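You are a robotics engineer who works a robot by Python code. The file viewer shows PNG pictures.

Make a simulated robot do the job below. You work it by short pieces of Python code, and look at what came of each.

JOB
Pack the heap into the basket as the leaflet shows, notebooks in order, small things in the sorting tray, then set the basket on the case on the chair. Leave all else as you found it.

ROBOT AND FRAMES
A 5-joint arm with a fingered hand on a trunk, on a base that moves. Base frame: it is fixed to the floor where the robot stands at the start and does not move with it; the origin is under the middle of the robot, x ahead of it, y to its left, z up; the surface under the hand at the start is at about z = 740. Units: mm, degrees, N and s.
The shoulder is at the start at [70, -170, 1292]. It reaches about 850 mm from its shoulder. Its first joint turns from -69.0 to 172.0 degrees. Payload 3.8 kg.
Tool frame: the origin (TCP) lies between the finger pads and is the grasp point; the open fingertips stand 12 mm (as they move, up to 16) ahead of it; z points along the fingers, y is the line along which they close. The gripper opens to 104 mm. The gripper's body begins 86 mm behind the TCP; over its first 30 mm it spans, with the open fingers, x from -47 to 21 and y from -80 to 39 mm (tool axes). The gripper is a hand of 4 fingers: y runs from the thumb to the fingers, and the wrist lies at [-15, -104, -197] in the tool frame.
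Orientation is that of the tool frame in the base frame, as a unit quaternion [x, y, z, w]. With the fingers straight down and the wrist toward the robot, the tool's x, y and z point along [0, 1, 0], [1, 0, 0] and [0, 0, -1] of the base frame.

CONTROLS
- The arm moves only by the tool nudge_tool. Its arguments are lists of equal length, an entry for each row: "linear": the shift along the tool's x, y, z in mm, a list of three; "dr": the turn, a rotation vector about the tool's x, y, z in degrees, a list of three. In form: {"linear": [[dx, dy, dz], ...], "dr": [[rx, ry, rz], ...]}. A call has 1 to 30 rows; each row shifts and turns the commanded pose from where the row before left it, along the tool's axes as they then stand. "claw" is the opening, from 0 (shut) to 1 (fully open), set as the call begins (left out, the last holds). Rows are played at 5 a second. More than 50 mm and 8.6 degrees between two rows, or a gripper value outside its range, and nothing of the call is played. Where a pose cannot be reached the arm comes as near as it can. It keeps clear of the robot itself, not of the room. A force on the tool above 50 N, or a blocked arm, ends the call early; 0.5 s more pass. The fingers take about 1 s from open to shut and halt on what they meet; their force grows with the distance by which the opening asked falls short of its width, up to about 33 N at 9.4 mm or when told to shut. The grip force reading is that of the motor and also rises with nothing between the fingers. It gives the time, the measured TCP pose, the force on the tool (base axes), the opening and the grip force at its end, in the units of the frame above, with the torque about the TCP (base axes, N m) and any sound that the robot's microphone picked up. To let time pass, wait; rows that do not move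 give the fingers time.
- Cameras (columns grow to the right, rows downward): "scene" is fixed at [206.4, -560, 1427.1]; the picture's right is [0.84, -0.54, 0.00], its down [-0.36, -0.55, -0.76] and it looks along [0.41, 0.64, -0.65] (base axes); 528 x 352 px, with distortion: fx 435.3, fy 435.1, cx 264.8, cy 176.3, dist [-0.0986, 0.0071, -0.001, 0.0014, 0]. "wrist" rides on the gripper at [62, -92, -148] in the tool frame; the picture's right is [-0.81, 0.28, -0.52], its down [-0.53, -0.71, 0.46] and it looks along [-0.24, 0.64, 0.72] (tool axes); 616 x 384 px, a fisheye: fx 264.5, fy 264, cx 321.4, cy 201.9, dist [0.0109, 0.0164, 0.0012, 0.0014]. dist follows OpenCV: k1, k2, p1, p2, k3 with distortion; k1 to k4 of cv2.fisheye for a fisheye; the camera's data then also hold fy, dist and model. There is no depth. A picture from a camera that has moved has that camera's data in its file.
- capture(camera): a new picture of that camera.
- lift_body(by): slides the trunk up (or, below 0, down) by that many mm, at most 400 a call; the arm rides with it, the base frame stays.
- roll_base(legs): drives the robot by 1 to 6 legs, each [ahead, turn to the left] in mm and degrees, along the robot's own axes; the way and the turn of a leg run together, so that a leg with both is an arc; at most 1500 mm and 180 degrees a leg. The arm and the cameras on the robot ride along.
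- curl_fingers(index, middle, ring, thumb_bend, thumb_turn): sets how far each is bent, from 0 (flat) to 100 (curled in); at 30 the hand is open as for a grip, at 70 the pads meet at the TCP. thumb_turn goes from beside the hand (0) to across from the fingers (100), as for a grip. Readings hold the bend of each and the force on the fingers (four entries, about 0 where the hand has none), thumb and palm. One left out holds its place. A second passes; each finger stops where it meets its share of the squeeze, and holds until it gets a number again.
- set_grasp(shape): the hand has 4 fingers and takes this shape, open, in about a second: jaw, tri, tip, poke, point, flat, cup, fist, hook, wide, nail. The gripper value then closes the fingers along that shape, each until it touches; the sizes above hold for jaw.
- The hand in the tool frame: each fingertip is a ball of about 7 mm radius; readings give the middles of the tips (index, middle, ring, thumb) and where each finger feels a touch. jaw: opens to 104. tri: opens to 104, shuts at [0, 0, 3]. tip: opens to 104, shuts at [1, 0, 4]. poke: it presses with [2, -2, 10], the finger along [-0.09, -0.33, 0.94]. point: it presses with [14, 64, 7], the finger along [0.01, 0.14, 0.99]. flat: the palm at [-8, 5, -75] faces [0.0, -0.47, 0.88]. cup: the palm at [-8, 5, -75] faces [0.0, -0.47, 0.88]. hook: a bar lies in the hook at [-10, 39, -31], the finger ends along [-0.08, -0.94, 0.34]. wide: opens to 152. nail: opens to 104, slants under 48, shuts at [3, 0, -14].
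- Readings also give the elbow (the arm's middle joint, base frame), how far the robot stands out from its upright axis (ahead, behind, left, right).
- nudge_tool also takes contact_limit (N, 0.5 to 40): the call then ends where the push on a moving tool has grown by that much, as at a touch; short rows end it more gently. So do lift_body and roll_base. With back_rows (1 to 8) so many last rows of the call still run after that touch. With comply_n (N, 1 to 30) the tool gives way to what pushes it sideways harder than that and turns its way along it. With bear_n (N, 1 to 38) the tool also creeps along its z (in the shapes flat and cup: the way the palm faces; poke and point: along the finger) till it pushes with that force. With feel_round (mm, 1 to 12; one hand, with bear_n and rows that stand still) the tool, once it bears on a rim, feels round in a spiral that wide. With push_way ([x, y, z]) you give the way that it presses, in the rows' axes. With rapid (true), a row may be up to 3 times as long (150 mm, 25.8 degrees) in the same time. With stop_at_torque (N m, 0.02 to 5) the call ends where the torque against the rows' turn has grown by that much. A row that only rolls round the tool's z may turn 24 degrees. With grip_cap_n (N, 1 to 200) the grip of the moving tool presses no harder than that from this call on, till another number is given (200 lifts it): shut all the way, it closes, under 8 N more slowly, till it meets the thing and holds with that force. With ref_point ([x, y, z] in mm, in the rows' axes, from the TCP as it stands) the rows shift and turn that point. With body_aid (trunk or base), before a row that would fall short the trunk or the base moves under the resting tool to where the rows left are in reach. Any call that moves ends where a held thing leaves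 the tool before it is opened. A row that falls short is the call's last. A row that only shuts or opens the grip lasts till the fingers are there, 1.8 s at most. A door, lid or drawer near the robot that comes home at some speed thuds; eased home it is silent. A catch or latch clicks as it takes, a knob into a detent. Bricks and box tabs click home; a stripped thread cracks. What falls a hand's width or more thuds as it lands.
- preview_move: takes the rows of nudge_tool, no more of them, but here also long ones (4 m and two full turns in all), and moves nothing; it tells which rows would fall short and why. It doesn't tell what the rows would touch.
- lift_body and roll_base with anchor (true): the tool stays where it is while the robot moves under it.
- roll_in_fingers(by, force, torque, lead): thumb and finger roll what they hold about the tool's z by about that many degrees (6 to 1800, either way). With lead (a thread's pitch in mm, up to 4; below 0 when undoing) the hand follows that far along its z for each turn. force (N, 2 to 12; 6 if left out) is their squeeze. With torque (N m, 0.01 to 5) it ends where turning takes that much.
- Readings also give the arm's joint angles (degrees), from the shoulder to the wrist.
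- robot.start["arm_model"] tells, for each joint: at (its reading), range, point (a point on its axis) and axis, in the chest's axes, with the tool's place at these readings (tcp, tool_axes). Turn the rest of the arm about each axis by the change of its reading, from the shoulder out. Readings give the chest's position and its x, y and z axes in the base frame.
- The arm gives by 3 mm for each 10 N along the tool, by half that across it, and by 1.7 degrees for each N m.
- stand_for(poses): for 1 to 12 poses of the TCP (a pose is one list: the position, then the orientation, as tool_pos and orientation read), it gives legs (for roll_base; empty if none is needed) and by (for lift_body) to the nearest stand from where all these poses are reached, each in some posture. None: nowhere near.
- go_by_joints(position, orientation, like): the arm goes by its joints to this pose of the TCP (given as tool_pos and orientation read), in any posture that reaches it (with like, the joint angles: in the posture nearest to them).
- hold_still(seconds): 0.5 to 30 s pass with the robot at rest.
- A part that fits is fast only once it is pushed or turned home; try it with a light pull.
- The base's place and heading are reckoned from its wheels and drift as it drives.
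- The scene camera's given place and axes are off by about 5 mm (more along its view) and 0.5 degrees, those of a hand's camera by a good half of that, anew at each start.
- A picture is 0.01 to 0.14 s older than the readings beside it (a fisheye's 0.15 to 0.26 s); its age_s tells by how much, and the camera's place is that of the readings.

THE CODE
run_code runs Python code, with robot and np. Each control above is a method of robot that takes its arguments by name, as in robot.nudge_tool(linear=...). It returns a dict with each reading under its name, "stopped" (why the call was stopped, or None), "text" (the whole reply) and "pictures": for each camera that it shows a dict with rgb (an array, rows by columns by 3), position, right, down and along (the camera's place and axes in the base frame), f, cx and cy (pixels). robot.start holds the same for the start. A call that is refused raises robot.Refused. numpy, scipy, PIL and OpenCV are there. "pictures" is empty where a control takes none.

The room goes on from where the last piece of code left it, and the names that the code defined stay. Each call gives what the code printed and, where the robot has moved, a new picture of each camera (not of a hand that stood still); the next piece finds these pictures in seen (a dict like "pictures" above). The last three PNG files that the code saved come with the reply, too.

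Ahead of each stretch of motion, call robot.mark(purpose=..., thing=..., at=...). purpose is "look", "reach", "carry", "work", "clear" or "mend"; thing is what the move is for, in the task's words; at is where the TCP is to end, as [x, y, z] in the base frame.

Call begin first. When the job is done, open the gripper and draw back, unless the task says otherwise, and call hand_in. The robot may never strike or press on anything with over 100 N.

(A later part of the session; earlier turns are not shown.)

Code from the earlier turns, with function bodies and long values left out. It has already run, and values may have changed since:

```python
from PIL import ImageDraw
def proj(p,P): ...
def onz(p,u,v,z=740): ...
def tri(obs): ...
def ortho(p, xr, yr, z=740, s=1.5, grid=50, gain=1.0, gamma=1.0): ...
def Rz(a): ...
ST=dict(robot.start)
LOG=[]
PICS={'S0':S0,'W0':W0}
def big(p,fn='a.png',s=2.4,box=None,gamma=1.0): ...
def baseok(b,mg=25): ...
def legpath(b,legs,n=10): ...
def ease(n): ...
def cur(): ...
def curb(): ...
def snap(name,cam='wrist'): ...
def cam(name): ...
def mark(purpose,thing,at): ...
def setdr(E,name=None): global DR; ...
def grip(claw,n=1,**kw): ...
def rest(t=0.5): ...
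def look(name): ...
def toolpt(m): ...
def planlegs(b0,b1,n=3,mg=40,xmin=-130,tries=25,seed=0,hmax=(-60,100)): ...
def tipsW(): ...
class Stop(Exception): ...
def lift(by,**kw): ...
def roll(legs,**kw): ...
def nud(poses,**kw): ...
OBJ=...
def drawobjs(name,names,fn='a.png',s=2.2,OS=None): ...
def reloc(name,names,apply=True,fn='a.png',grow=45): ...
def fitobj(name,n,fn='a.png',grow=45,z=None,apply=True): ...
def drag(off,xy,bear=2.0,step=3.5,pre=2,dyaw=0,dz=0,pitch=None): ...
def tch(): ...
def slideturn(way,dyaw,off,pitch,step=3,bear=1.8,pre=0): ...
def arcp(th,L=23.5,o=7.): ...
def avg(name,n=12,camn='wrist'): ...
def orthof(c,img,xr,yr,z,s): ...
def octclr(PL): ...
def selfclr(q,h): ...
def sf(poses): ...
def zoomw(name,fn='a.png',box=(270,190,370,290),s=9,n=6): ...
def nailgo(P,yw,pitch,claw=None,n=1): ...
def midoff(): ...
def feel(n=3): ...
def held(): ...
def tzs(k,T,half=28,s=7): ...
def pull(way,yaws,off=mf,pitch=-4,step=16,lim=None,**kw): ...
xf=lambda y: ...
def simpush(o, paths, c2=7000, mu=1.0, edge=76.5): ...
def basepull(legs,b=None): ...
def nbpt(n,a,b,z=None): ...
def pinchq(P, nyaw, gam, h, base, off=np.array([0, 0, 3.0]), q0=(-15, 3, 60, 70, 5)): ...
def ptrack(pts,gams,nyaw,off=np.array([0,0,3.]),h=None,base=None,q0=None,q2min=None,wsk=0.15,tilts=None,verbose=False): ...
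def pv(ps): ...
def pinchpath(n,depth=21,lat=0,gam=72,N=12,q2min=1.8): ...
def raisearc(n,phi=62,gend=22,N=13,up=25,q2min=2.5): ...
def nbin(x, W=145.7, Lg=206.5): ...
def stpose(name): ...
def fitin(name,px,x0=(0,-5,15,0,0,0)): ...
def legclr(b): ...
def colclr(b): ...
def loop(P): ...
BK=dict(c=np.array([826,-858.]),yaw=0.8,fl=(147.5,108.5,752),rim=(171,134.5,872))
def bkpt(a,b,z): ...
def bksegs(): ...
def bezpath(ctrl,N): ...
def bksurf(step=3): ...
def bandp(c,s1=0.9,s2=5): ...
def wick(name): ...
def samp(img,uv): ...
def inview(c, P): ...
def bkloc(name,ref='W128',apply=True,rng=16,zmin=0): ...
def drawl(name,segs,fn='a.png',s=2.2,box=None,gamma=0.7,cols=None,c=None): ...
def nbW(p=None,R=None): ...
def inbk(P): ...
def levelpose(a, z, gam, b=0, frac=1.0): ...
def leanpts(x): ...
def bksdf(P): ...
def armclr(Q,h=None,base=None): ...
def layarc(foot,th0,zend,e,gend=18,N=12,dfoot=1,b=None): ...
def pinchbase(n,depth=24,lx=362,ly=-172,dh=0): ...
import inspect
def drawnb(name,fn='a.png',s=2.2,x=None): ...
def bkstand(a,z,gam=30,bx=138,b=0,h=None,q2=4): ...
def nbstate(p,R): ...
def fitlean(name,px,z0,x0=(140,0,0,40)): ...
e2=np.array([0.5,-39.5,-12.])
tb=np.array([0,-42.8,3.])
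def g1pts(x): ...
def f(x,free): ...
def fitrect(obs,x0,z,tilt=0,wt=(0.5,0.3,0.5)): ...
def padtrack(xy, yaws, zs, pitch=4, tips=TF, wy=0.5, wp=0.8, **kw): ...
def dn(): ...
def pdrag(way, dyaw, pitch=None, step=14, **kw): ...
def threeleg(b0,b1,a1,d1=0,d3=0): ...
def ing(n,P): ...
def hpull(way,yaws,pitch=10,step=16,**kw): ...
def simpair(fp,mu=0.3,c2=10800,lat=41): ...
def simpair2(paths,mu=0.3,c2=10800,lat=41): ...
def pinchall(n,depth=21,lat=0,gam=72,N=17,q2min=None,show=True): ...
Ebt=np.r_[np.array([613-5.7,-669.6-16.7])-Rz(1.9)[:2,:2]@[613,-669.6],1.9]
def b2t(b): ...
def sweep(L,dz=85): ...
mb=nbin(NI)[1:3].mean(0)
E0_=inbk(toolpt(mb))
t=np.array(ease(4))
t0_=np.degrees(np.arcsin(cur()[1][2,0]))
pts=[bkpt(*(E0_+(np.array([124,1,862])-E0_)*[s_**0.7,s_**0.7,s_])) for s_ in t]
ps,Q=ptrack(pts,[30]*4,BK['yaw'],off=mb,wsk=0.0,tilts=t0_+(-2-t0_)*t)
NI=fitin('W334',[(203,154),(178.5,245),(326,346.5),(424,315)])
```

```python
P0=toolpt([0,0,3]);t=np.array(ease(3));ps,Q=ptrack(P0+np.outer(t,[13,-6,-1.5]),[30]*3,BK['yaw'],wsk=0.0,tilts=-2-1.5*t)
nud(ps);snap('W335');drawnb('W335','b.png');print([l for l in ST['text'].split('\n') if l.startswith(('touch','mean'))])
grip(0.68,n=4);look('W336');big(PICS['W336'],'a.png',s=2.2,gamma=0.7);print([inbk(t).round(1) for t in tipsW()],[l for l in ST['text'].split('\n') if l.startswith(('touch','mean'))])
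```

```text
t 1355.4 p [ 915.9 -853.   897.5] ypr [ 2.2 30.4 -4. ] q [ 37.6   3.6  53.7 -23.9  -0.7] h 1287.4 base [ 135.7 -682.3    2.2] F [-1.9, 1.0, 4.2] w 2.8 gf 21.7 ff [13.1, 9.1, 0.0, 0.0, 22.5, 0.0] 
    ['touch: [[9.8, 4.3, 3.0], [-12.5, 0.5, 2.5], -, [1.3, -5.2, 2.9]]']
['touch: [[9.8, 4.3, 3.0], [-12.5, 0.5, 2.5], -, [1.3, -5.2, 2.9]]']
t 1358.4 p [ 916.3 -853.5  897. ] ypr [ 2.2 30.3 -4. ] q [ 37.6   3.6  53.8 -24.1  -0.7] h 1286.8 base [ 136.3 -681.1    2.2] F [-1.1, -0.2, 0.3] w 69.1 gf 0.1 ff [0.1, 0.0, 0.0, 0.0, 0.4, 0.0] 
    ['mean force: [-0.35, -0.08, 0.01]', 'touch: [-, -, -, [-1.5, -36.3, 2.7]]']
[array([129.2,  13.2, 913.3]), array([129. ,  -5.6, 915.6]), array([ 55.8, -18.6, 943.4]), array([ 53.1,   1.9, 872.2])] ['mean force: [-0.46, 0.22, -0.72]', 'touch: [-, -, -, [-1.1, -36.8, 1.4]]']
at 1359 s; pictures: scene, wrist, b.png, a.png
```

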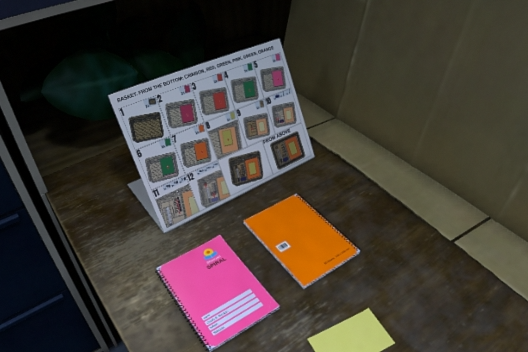

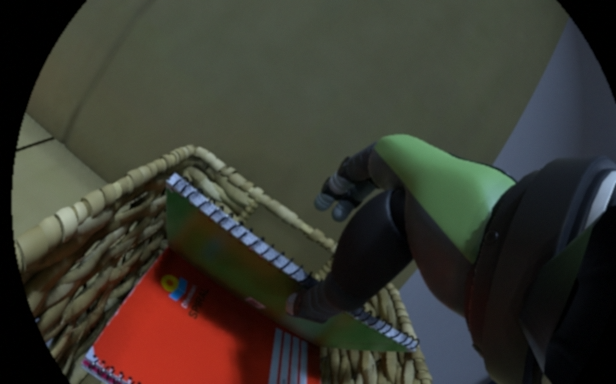

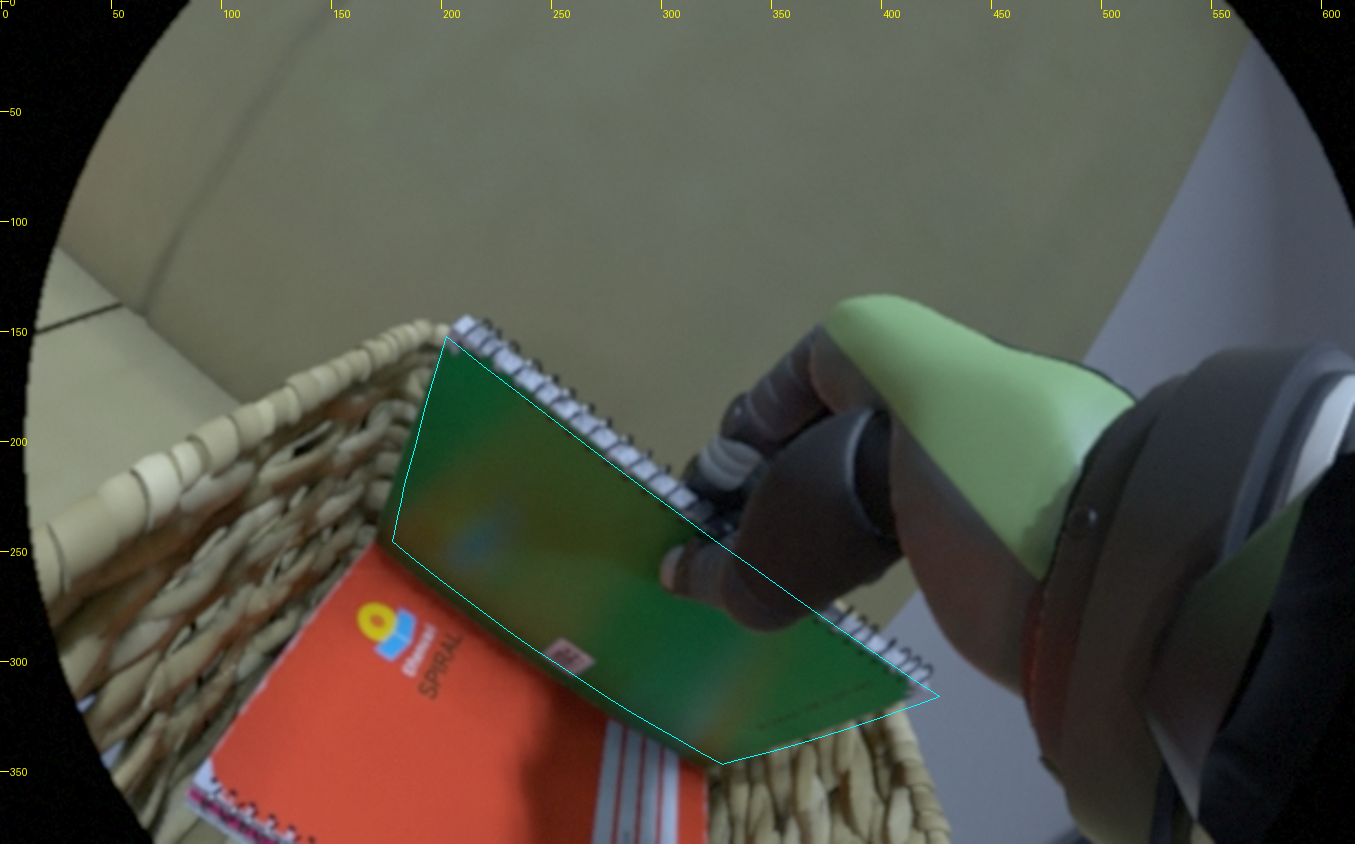

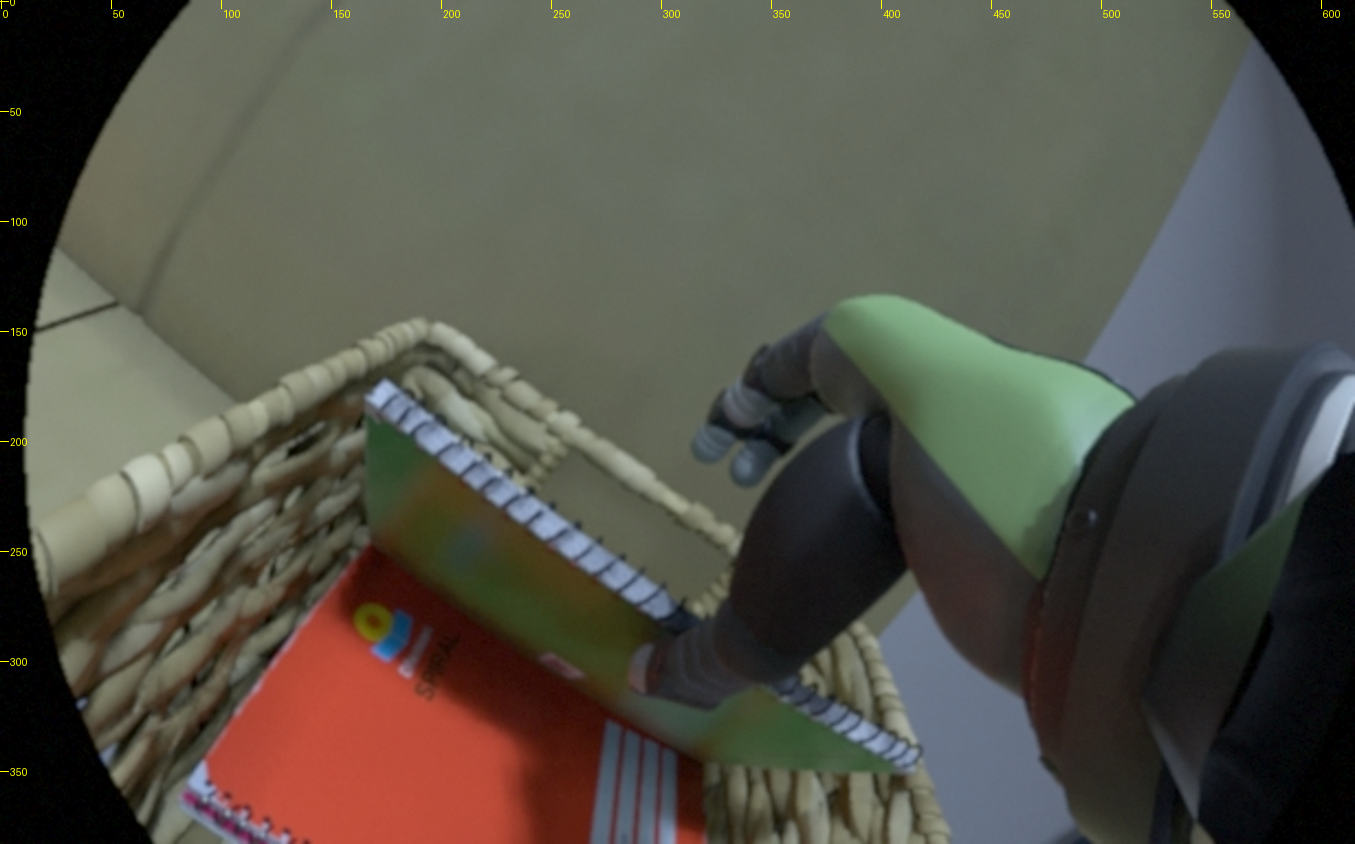

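```python
X=fitlean('W336',[(165,181),(169,245),(321,347),(413,351)],770)
ps,Q=layarc(X[:3],X[4],798,e2,gend=19,b=2,dfoot=5);print([inbk(p+R@[0,-42.8,3]).round() for p,R in ps[-3:]])
if pv(ps): nud(ps);look('W337');big(PICS['W337'],'a.png',s=2.2,gamma=0.7);print([inbk(t).round(1) for t in tipsW()],[l for l in ST['text'].split('\n') if l.startswith(('touch','mean'))])
```

```text
[137.7  -0.4 769.8  -5.4  35.2] [ 0.7 -0.2 -0.3 -0.  -1.5 -1.   0.6  1.  -0.1]
start offset [-3.6  0.  -1.4]
[[ 37.   4.  55. -24.  -1.]
 [ 34.   4.  47. -25.   4.]]
[92. 89. 85. 81. 77. 73. 67. 61. 55. 49. 44. 42.]
[91. 86. 81. 75. 70. 64. 59. 53. 47. 41. 36. 33.]
[116. 110. 102.  94.  87.  80.  73.  67.  62.  57.  55.  54.]
[array([  4.,   1., 795.]), array([  2.,   1., 787.]), array([  2.,   1., 783.])]
12 rows: every row is in reach
t 1361.8 p [ 865.5 -857.7  796.4] ypr [-1.9 19.  -0.1] q [ 34.2   3.8  46.4 -24.9   3.6] h 1286.9 base [ 136.1 -681.2    2.2] F [-1.1, 0.5, 0.3] w 73.2 gf 0.0 ff [0.1, 0.1, 0.0, 0.1, 2.3, 0.0] 
    ['touch: [-, -, -, [-0.9, -43.1, -4.9]]']
[array([ 80.8,   7.1, 805.1]), array([ 80.2, -11.8, 806.3]), array([ 13.3, -23.9, 847.1]), array([ -2.2,   1.4, 779.1])] ['mean force: [-1.41, 0.07, 0.9]', 'touch: [-, -, -, [0.3, -43.2, -4.0]]']
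at 1362 s; pictures: scene, wrist, a.png
```

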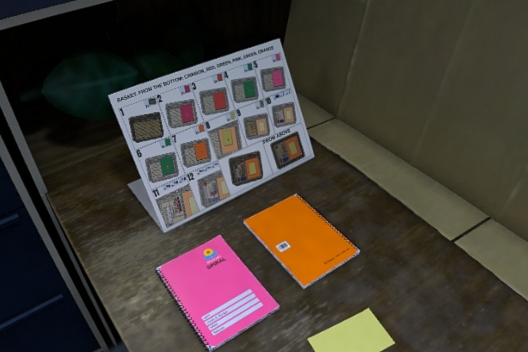

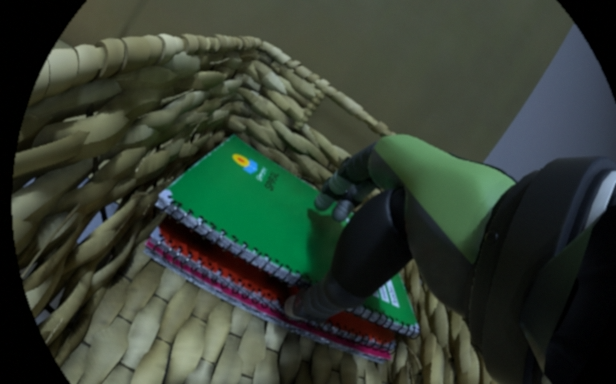

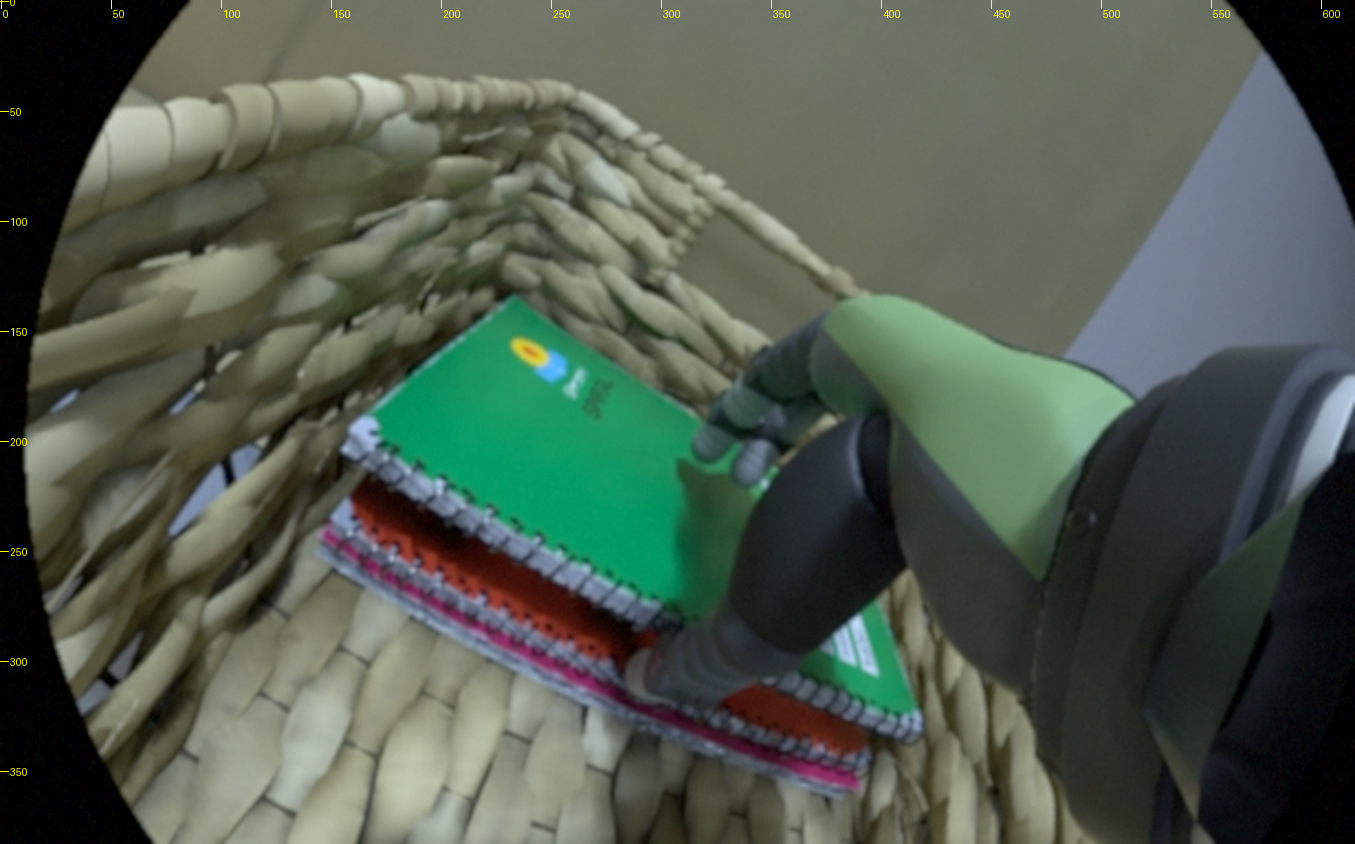

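```python
def thumbgo(way,gams,**kw):
    E0_=inbk(toolpt(tb));ps,Q=ptrack([bkpt(*(E0_+np.array(w,float))) for w in way],gams,BK['yaw'],off=tb,wsk=0.05);print(armclr(Q))
    if not pv(ps): raise Stop('short')
    nud(ps,**kw);rest();print([inbk(t).round(1) for t in tipsW()],[l for l in ST['text'].split('\n') if l.startswith(('touch','mean'))])
thumbgo([(-3,0,1),(-7,0,0.5),(-11,0,-2),(-14,0,-5),(-17,0,-7),(-20,0,-7)],[18.5,17.5,16.5,15.5,14.7,14.3]);snap('W338')
OBJ['g1']=[*bkpt(68,0,0)[:2],0.8,145.7,206.5,779,'green'];fitobj('W338','g1');print(inbk(np.r_[OBJ['g1'][:2],0]))
```

```text
(array([41., 42., 41., 40., 40., 40.]), array([33., 34., 33., 32., 32., 32.]), array([50., 49., 47., 46., 44., 43.]))
6 rows: every row is in reach
t 1363.8 p [ 849.8 -859.1  786.2] ypr [-2.6 14.4  0.1] q [ 32.7   3.9  49.9 -31.2   4.2] h 1286.8 base [ 136.2 -681.1    2.2] F [0.8, 0.1, -0.3] w 70.5 gf 0.0 ff [0.0, 0.1, 0.1, 0.1, 0.1, 0.0] 
[array([ 63.8,   4.8, 792.3]), array([ 63. , -14. , 793.4]), array([ -0.6, -25.8, 839.3]), array([-19.1,   0.7, 773.5])] ['mean force: [-0.06, 0.27, -0.4]']
g1 [ 902.9 -857.7    1.2] moved [ 8.9 -0.7  0.4] n 207 inl 0.84
[76.9 -0.8  0. ]
at 1364 s; pictures: scene, wrist, a.png
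```

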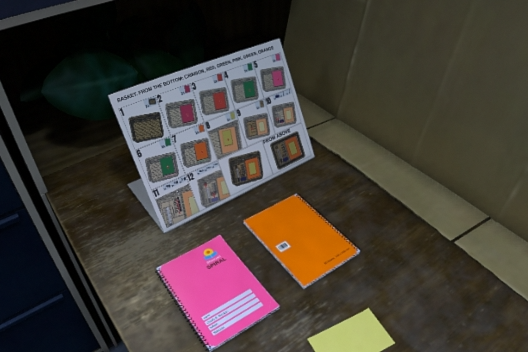

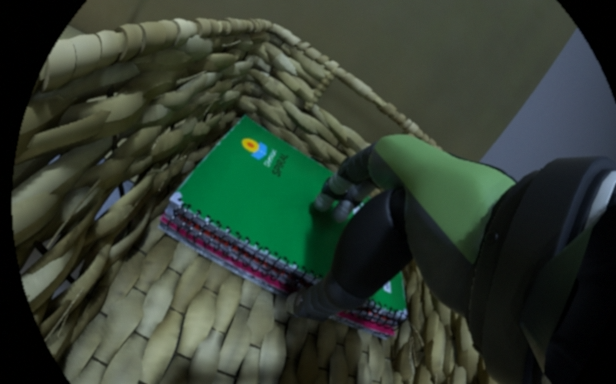

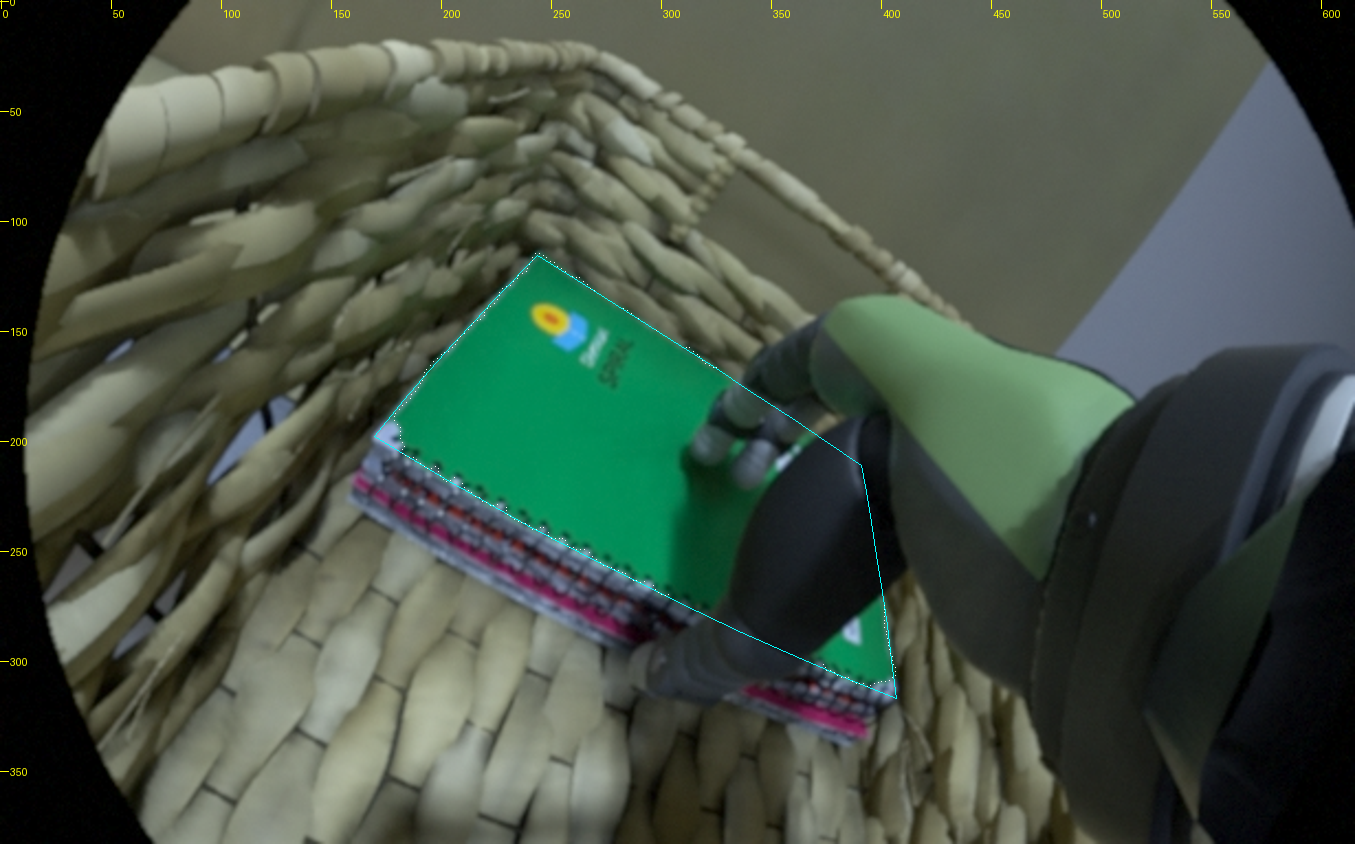

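```python
def leavebasket(thing,claw=1.0):
    P0=toolpt([0,0,3]);b=curb();P1=np.r_[b[:2],0]+Rz(b[2])@[520,-185,925];pts,s=bezpath([P0,P0+[-12,0,25],P0+[-5,0,190-(P0[2]-780)],P1+[100,-10,25],P1],10)
    R0=cur()[1];fw=Rz(BK['yaw'])@[1.,0,0];g0=np.degrees(np.arctan2(R0[:,2]@fw,-R0[2,2]));ps,Q=ptrack(pts,g0+(3-g0)*s,0.8,wsk=0.05);cl=armclr(Q);print(cl)
    mark('clear',thing,ps[-1][0])
    if not(pv(ps) and cl[0].min()>20): raise Stop('not clear')
    nud(ps,claw=claw)
leavebasket('green notebook')
setdr(Ebt);print(curb())
bP=np.array([-178,25,3.7]);L=planlegs(curb(),bP,n=3,mg=45,hmax=(-110,60),xmin=-185);P=legpath(curb(),L,n=6);print(P[:,1].max(),P[:,0].min())
```

```text
(array([ 50.,  74.,  91.,  97., 102., 103., 102., 102., 106., 110.]), array([ 45.,  71., 104., 131., 156., 173., 186., 197., 205., 210.]), array([ 49.,  66.,  93., 120., 144., 157., 162., 161., 162., 163.]))
10 rows: every row is in reach
t 1366.9 p [ 662.1 -845.8  926.7] ypr [-3.5  2.8  0. ] q [ 11.8   4.2 117.8 -90.    6.3] h 1286.9 base [ 136.4 -681.     2.2] F [-0.1, 0.6, 0.3] w 96.9 gf 0.0 ff [0.0, 0.0, 0.1, 0.1, 0.0, 0.0] 
[ 131.3 -713.5    4.1]
legs [[-162.3, -83.8], [-626.6, 5.4], [-69.3, 78.1]] cost 5.43 via [[14.0, -623.0, -80.0], [-126.0, -12.0, -74.0], [-178.0, 25.0, 4.0]] col 45
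24.999999598408696 -178.00000489602726
at 1367 s; pictures: scene, wrist
```

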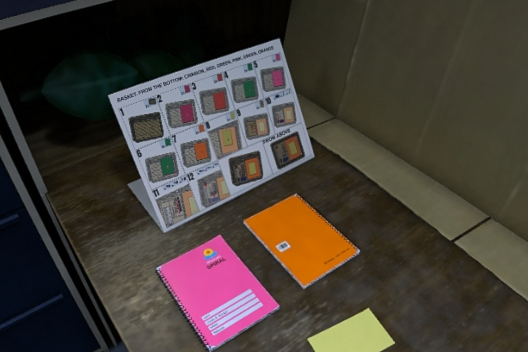

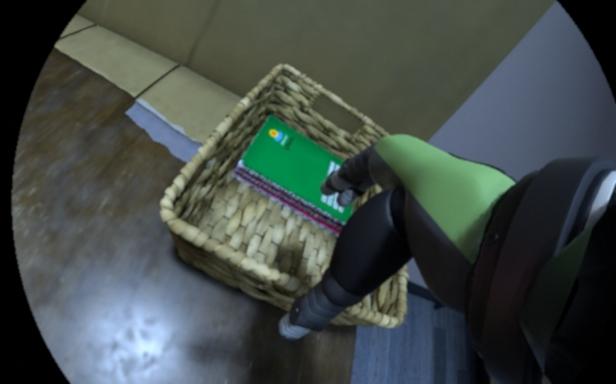

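```python
mark('reach','pink notebook',[415,-108,750])
roll(L);look('W339');drawobjs('W339',['pink','orange','card'])
```

```text
t 1381.1 p [ 291.8 -287.5  927.7] ypr [-19.8   2.9  -0. ] q [ 11.8   4.2 117.7 -90.    6.3] h 1286.2 base [-169.9   18.   -14.1] F [0.1, -0.6, 0.0] w 96.9 gf 0.0 ff [0.0, 0.0, 0.0, 0.0, 0.0, 0.0] STOP stopped in leg 3: the robot was blocked (the scanner: something stands in the base's way); the commanded pose is now the measured one
    ["stopped in leg 3: the robot was blocked (the scanner: something stands in the base's way); the commanded pose is now the measured one"]
Traceback (most recent call last):
  File "code653", line 2, in <module>
    roll(L);look('W339');drawobjs('W339',['pink','orange','card'])
    ~~~~^^^
  File "code334", line 11, in roll
    r=upd(robot.roll_base(legs=[[float(round(a,1)),float(round(b,2))] for a,b in legs],**kw));show(r);return guard(r,kw)
                                                                                                             ~~~~~^^^^^^
  File "code334", line 4, in guard
    if s and not ('as much as was asked' in s and 'contact_limit' in kw): raise Stop(s)
                                                                          ^^^^^^^^^^^^^
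Stop: stopped in leg 3: the robot was blocked (the scanner: something stands in the base's way); the commanded pose is now the measured one
at 1381 s; pictures: scene, wrist
```

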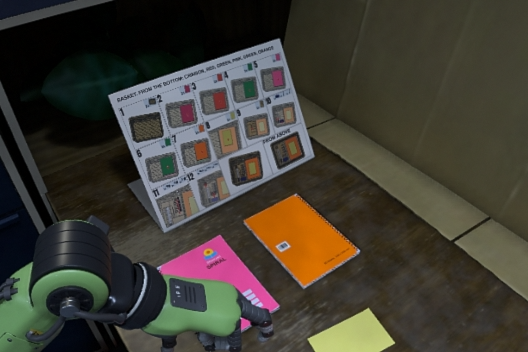

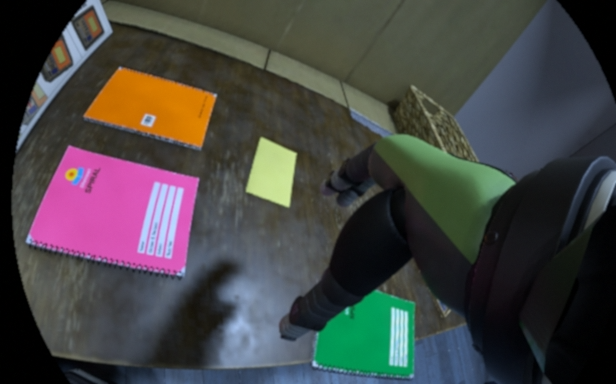

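```python
print(LOG[-1]['text']);snap('W339');reloc('W339',['pink','orange','g2','card'],apply=False,grow=60)
```

```text
clock: 1381.1
tool_pos: [299.0, -313.0, 927.7]
orientation: [0.827, 0.561, 0.014, 0.021]
force: [0.1, -0.6, 0.0]
moment: [0.0, -0.01, -0.01]
gripper_width: 96.9
gripper_force: 0.0
shape: tri
bend: [31.0, 30.0, 95.0, 34.0, 98.0]
finger forces: [0.0, 0.0, 0.0, 0.0, 0.0, 0.0]
fingertips: [[8.6, 57.9, 3.2], [-8.5, 59.5, 5.7], [-25.1, -6.9, -56.0], [0.0, -59.0, 2.0]]
joint angles: [11.8, 4.2, 0.0, 117.7, 0.0, -90.0, 6.3]
elbow: [-42.2, -228.0, 959.4]
trunk travel left (down, up): [-740.0, 200.0]
robot x, y, heading: [-152.2, 4.5, -15.9]
stands out: [594.0, 272.0, 309.0, 309.0]
chest position: [-152.4, 7.4, 1286.2]
chest axes: [[0.9613, -0.2755, 0.0], [0.2755, 0.9613, 0.0001], [0.0, -0.0001, 1.0]]
stops so far: 3, the hardest at 55 N
stopped in leg 3: the robot was blocked (the scanner: something stands in the base's way); the commanded pose is now the measured one
reloc shift [ 16.9 -10.1  -0.7] at [ 414. -209.] inliers {'pink': 283, 'orange': 186, 'g2': 133, 'card': 111} 0.8
at 1383 s; pictures: a.png
```

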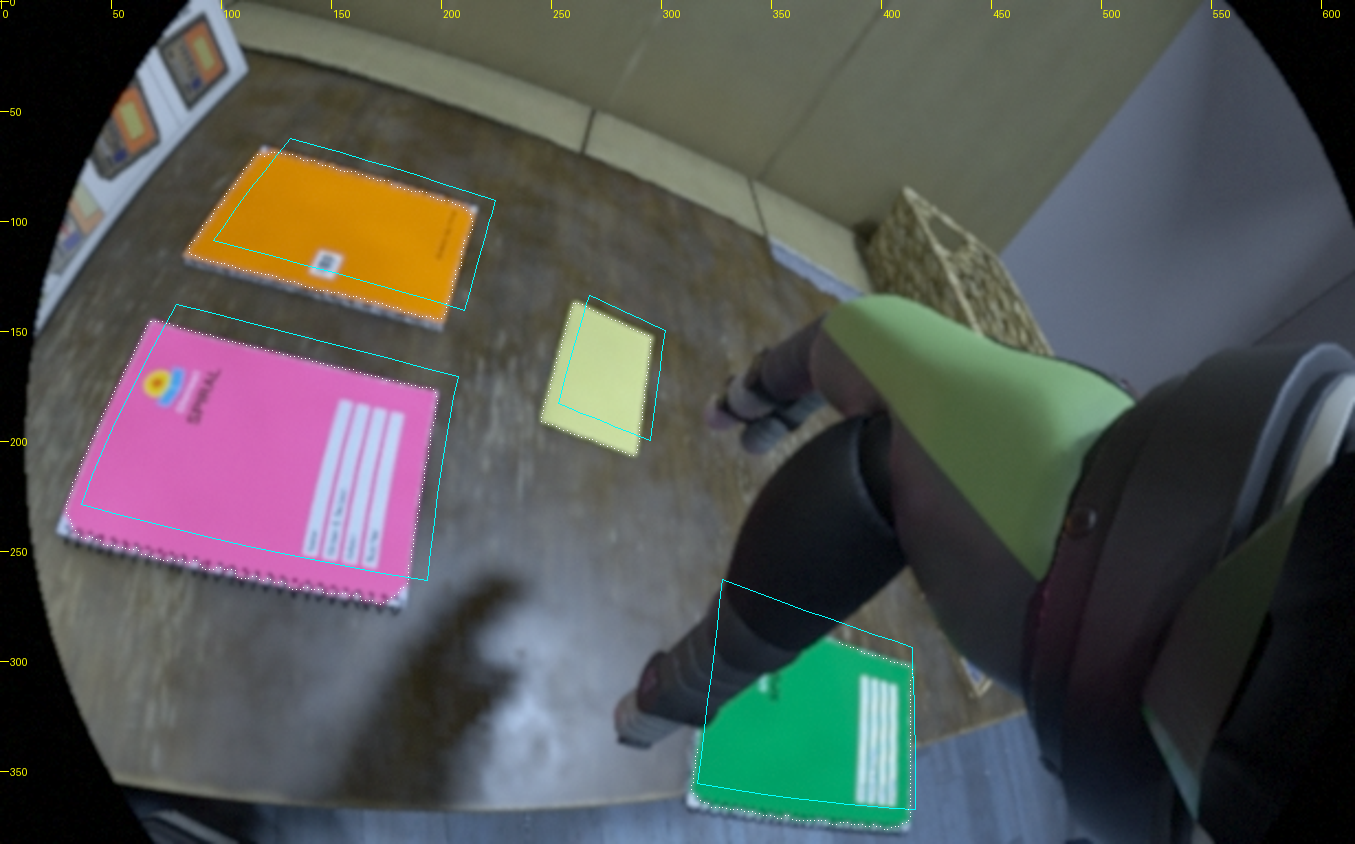

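```python
reloc('W339',['pink','orange','g2','card'],grow=60,fn='b.png')
pts=np.array([[-450,-25,100.],[-400,200,100],[-175,350,100],[-450,100,0]])
res=[]
for n in PICS:
    try:
        c=cam(n);v=inview(c,pts);uv=proj(c,pts);front=((pts-c['position'])@c['along']>0)
        if (v&front).any(): res.append((n,(v&front).astype(int).tolist(),np.round(c['position']).tolist(),np.round(c['along'],1).tolist()))
    except Exception as e: pass
for r in res: print(r)
```

```text
reloc shift [ 16.9 -10.1  -0.7] at [ 414. -209.] inliers {'pink': 283, 'orange': 186, 'g2': 133, 'card': 111} 0.8
base [-150.1   15.3  -14.8]
('W163', [1, 0, 0, 0], [476.0, -636.0, 868.0], [0.0, -0.8, -0.6])
('W206', [1, 1, 1, 1], [344.0, -178.0, 853.0], [0.5, 0.7, -0.5])
('W237', [0, 0, 1, 0], [77.0, -298.0, 865.0], [0.7, -0.3, -0.6])
('W238', [0, 0, 1, 0], [64.0, -293.0, 865.0], [0.7, -0.3, -0.6])
('W242', [1, 1, 1, 1], [16.0, -451.0, 265.0], [0.6, 0.5, -0.6])
at 1383 s; pictures: b.png
```

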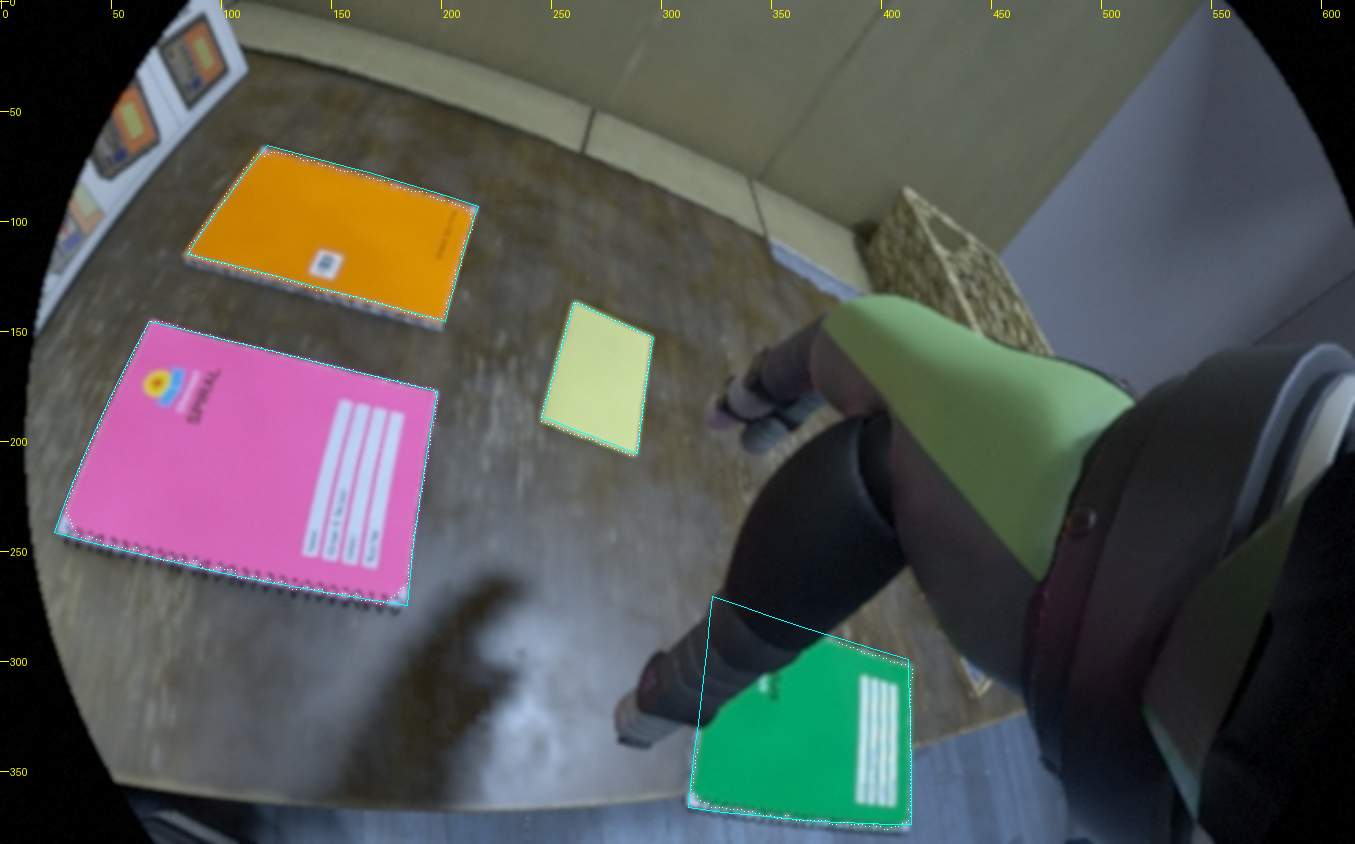

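```python
for n in PICS:
    c=cam(n)
    if c['along'][0]<0.15: print(n,np.round(c['position']).tolist(),np.round(c['along'],2).tolist(),PICS[n]['st']['clock'])
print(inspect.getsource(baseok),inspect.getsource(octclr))
```

```text
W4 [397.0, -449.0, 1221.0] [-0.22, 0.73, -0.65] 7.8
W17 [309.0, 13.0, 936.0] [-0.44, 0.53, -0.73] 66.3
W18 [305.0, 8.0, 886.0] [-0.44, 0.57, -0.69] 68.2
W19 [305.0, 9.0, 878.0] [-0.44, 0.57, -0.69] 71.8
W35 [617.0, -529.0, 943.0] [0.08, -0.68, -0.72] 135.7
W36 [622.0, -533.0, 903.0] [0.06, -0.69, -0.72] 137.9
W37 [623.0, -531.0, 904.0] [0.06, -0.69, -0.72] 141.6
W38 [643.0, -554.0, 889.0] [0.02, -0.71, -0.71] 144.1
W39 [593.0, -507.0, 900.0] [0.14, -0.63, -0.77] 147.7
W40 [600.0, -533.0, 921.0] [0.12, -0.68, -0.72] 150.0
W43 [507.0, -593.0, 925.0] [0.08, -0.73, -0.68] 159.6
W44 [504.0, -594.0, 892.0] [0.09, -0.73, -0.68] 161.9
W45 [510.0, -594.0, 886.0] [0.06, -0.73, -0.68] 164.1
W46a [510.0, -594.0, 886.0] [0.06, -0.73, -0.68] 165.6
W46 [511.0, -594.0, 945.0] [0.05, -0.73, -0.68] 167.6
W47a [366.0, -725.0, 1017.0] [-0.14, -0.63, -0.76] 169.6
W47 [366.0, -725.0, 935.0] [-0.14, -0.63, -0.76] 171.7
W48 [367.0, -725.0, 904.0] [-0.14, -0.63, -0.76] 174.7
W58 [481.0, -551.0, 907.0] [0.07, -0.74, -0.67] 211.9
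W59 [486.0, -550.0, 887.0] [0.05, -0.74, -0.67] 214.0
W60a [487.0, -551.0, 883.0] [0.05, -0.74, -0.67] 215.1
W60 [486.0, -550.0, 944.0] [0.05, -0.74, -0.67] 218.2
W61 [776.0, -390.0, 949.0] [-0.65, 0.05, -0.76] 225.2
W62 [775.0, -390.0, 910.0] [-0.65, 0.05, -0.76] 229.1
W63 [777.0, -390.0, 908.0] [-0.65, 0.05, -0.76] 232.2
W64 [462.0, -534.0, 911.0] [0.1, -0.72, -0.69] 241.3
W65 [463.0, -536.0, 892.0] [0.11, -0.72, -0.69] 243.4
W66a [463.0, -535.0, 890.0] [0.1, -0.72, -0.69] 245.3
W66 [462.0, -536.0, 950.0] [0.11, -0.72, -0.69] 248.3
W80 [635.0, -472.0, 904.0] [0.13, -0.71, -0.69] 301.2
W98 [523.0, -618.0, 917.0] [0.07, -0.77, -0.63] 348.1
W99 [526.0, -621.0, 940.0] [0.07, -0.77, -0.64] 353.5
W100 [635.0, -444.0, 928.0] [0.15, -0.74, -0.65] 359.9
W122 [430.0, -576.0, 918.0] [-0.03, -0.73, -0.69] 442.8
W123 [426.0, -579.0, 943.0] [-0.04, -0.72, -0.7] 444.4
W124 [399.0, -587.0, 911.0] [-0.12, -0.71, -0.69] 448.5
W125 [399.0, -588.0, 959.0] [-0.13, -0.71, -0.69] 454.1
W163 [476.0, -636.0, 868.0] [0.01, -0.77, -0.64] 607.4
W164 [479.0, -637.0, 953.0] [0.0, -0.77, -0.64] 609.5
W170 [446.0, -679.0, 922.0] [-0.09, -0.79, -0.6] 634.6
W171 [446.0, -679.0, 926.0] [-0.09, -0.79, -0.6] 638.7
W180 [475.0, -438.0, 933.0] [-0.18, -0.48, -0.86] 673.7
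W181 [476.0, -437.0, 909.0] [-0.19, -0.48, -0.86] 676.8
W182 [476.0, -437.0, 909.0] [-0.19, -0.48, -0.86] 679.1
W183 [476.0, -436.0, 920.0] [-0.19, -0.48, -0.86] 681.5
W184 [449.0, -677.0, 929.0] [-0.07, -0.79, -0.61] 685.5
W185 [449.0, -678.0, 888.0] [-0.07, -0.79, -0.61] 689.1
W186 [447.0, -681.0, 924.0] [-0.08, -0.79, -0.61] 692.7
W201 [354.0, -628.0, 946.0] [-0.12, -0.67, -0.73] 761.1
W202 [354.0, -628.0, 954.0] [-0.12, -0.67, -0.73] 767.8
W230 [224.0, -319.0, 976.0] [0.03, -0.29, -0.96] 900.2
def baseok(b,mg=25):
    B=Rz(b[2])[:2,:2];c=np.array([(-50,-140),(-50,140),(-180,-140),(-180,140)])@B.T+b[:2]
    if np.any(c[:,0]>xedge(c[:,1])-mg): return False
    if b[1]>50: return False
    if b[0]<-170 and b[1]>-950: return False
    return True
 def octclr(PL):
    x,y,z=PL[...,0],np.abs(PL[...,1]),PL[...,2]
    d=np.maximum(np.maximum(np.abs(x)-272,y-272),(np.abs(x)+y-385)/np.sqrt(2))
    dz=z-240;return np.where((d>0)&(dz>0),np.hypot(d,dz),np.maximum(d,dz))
at 1383 s; pictures: none, as the robot has not moved
```

```python
big(PICS['W4'],'a.png',s=2,gamma=0.55);big(PICS['W17'],'b.png',s=2,gamma=0.55);big(PICS['W61'],'c.png',s=2,gamma=0.55)
```

```text
at 1383 s; pictures: a.png, b.png, c.png
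```

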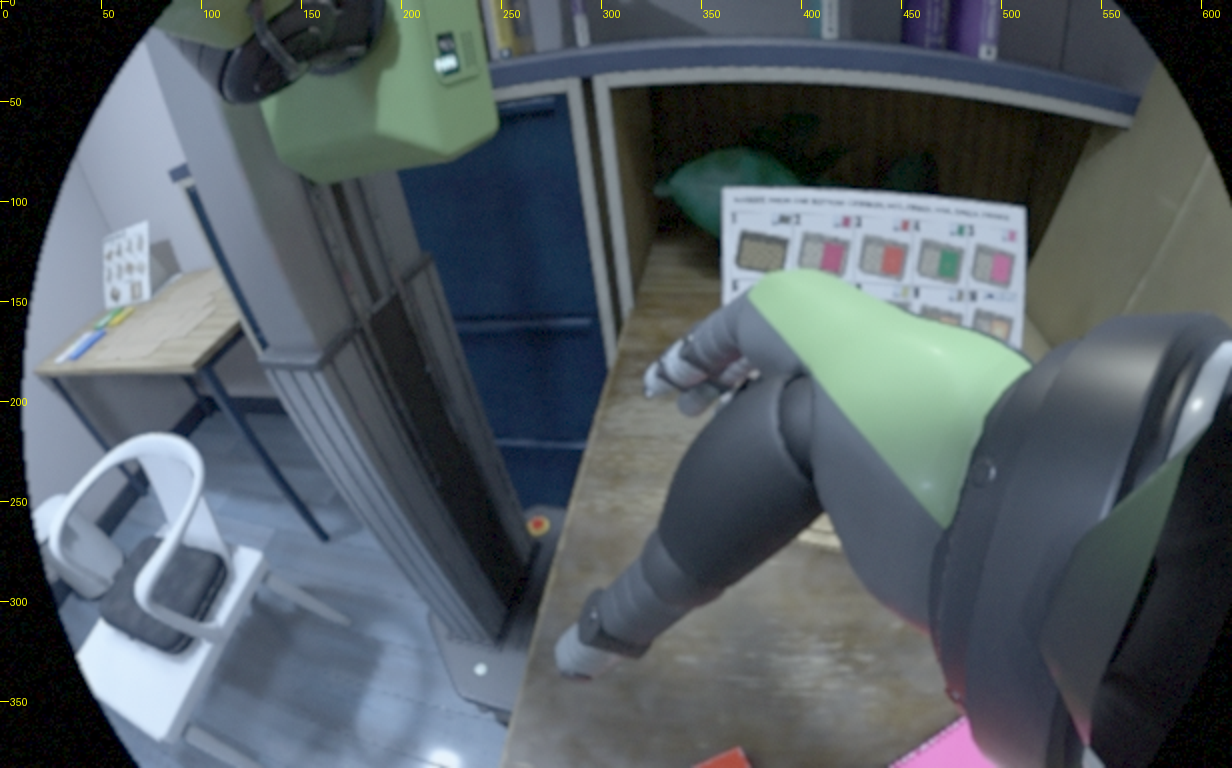

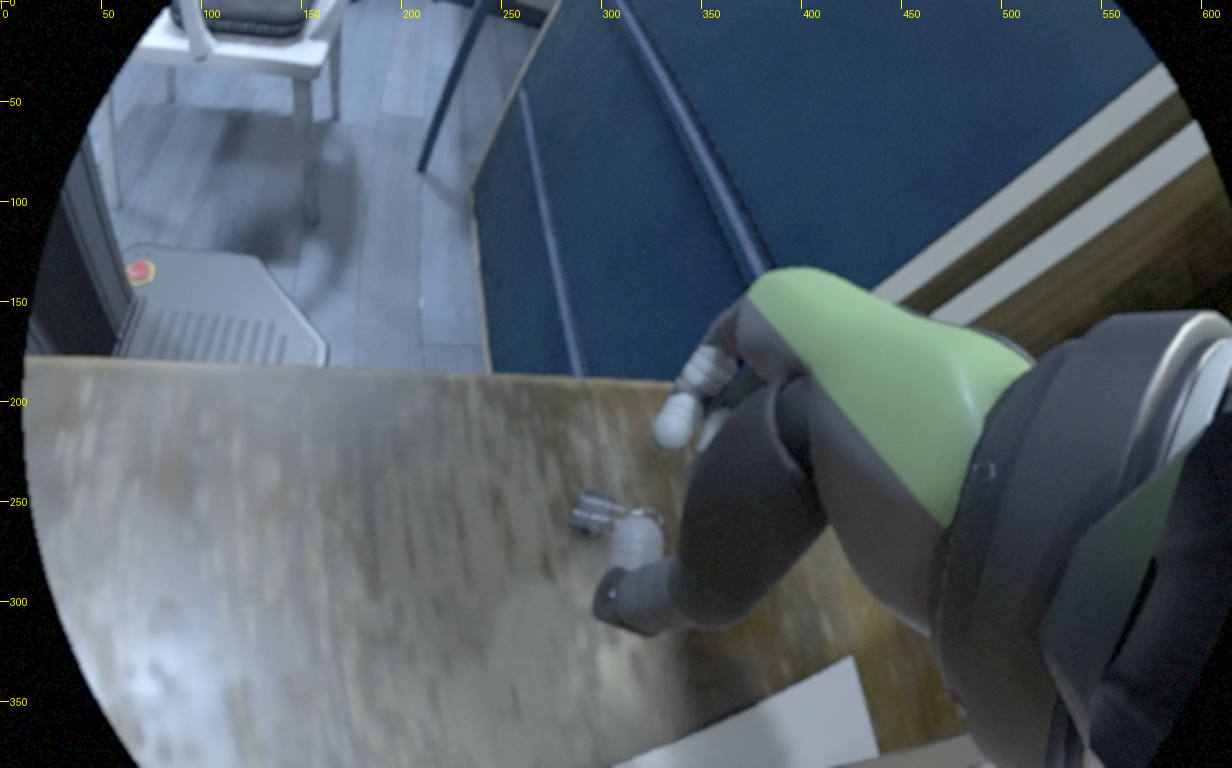

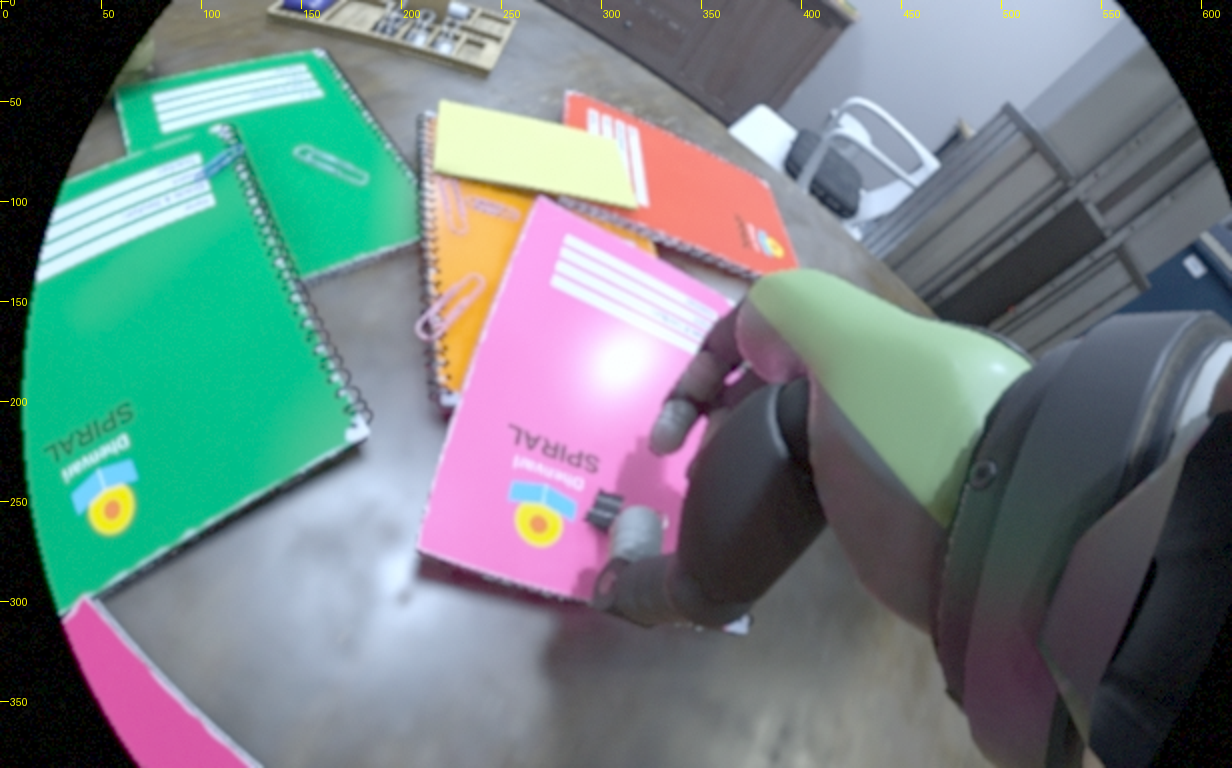

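```python
c=cam('W17');c4=cam('W4')
for nm,px in (('chair leg back near',(157,111)),('chair leg front near',(58,103)),('chair back far',(168,60)),('chair front far',(86,51)),('desk leg',(210,86)),('cabinet corner',(237,93)),('cabinet foot',(244,186))): print(nm,onz(c,*px,0).round())
for nm,px in (('chair leg back near',(173,311)),('desk leg',(163,269))): print('W4',nm,onz(c4,*px,0).round())
print(tri([c,c4],[(157,111),(173,311)]) if False else '')
b=curb();O=np.array([(272,113),(113,272),(105,309),(-105,309),(-113,272),(-272,113),(-272,-113),(-113,-272),(-105,-309),(105,-309),(113,-272),(272,-113)]);print((O@Rz(b[2])[:2,:2].T+b[:2]).round())
im=ortho(c,(-1200,200),(-700,600),z=0,s=0.7,grid=100,gamma=0.6);d=ImageDraw.Draw(im);Pg=O@Rz(b[2])[:2,:2].T+b[:2];d.line([((600-y)*0.7,(200-x)*0.7) for x,y in np.vstack([Pg,Pg[:1]])],fill='red');im.save('a.png')
```

```text
chair leg back near [-626. -125.    0.]
chair leg front near [-588. -609.    0.]
chair back far [-1045.  -163.     0.]
chair front far [-1000.  -641.     0.]
desk leg [-889.  110.    0.]
cabinet corner [-883.  266.    0.]
cabinet foot [-284.  311.    0.]
W4 chair leg back near [-654. -106.    0.]
W4 desk leg [-911.  140.    0.]

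[[ 142.   55.]
 [  29.  249.]
 [  31.  287.]
 [-172.  341.]
 [-190.  307.]
 [-384.  194.]
 [-442.  -24.]
 [-329. -219.]
 [-331. -256.]
 [-128. -310.]
 [-111. -277.]
 [  84. -164.]]
at 1383 s; pictures: a.png
```

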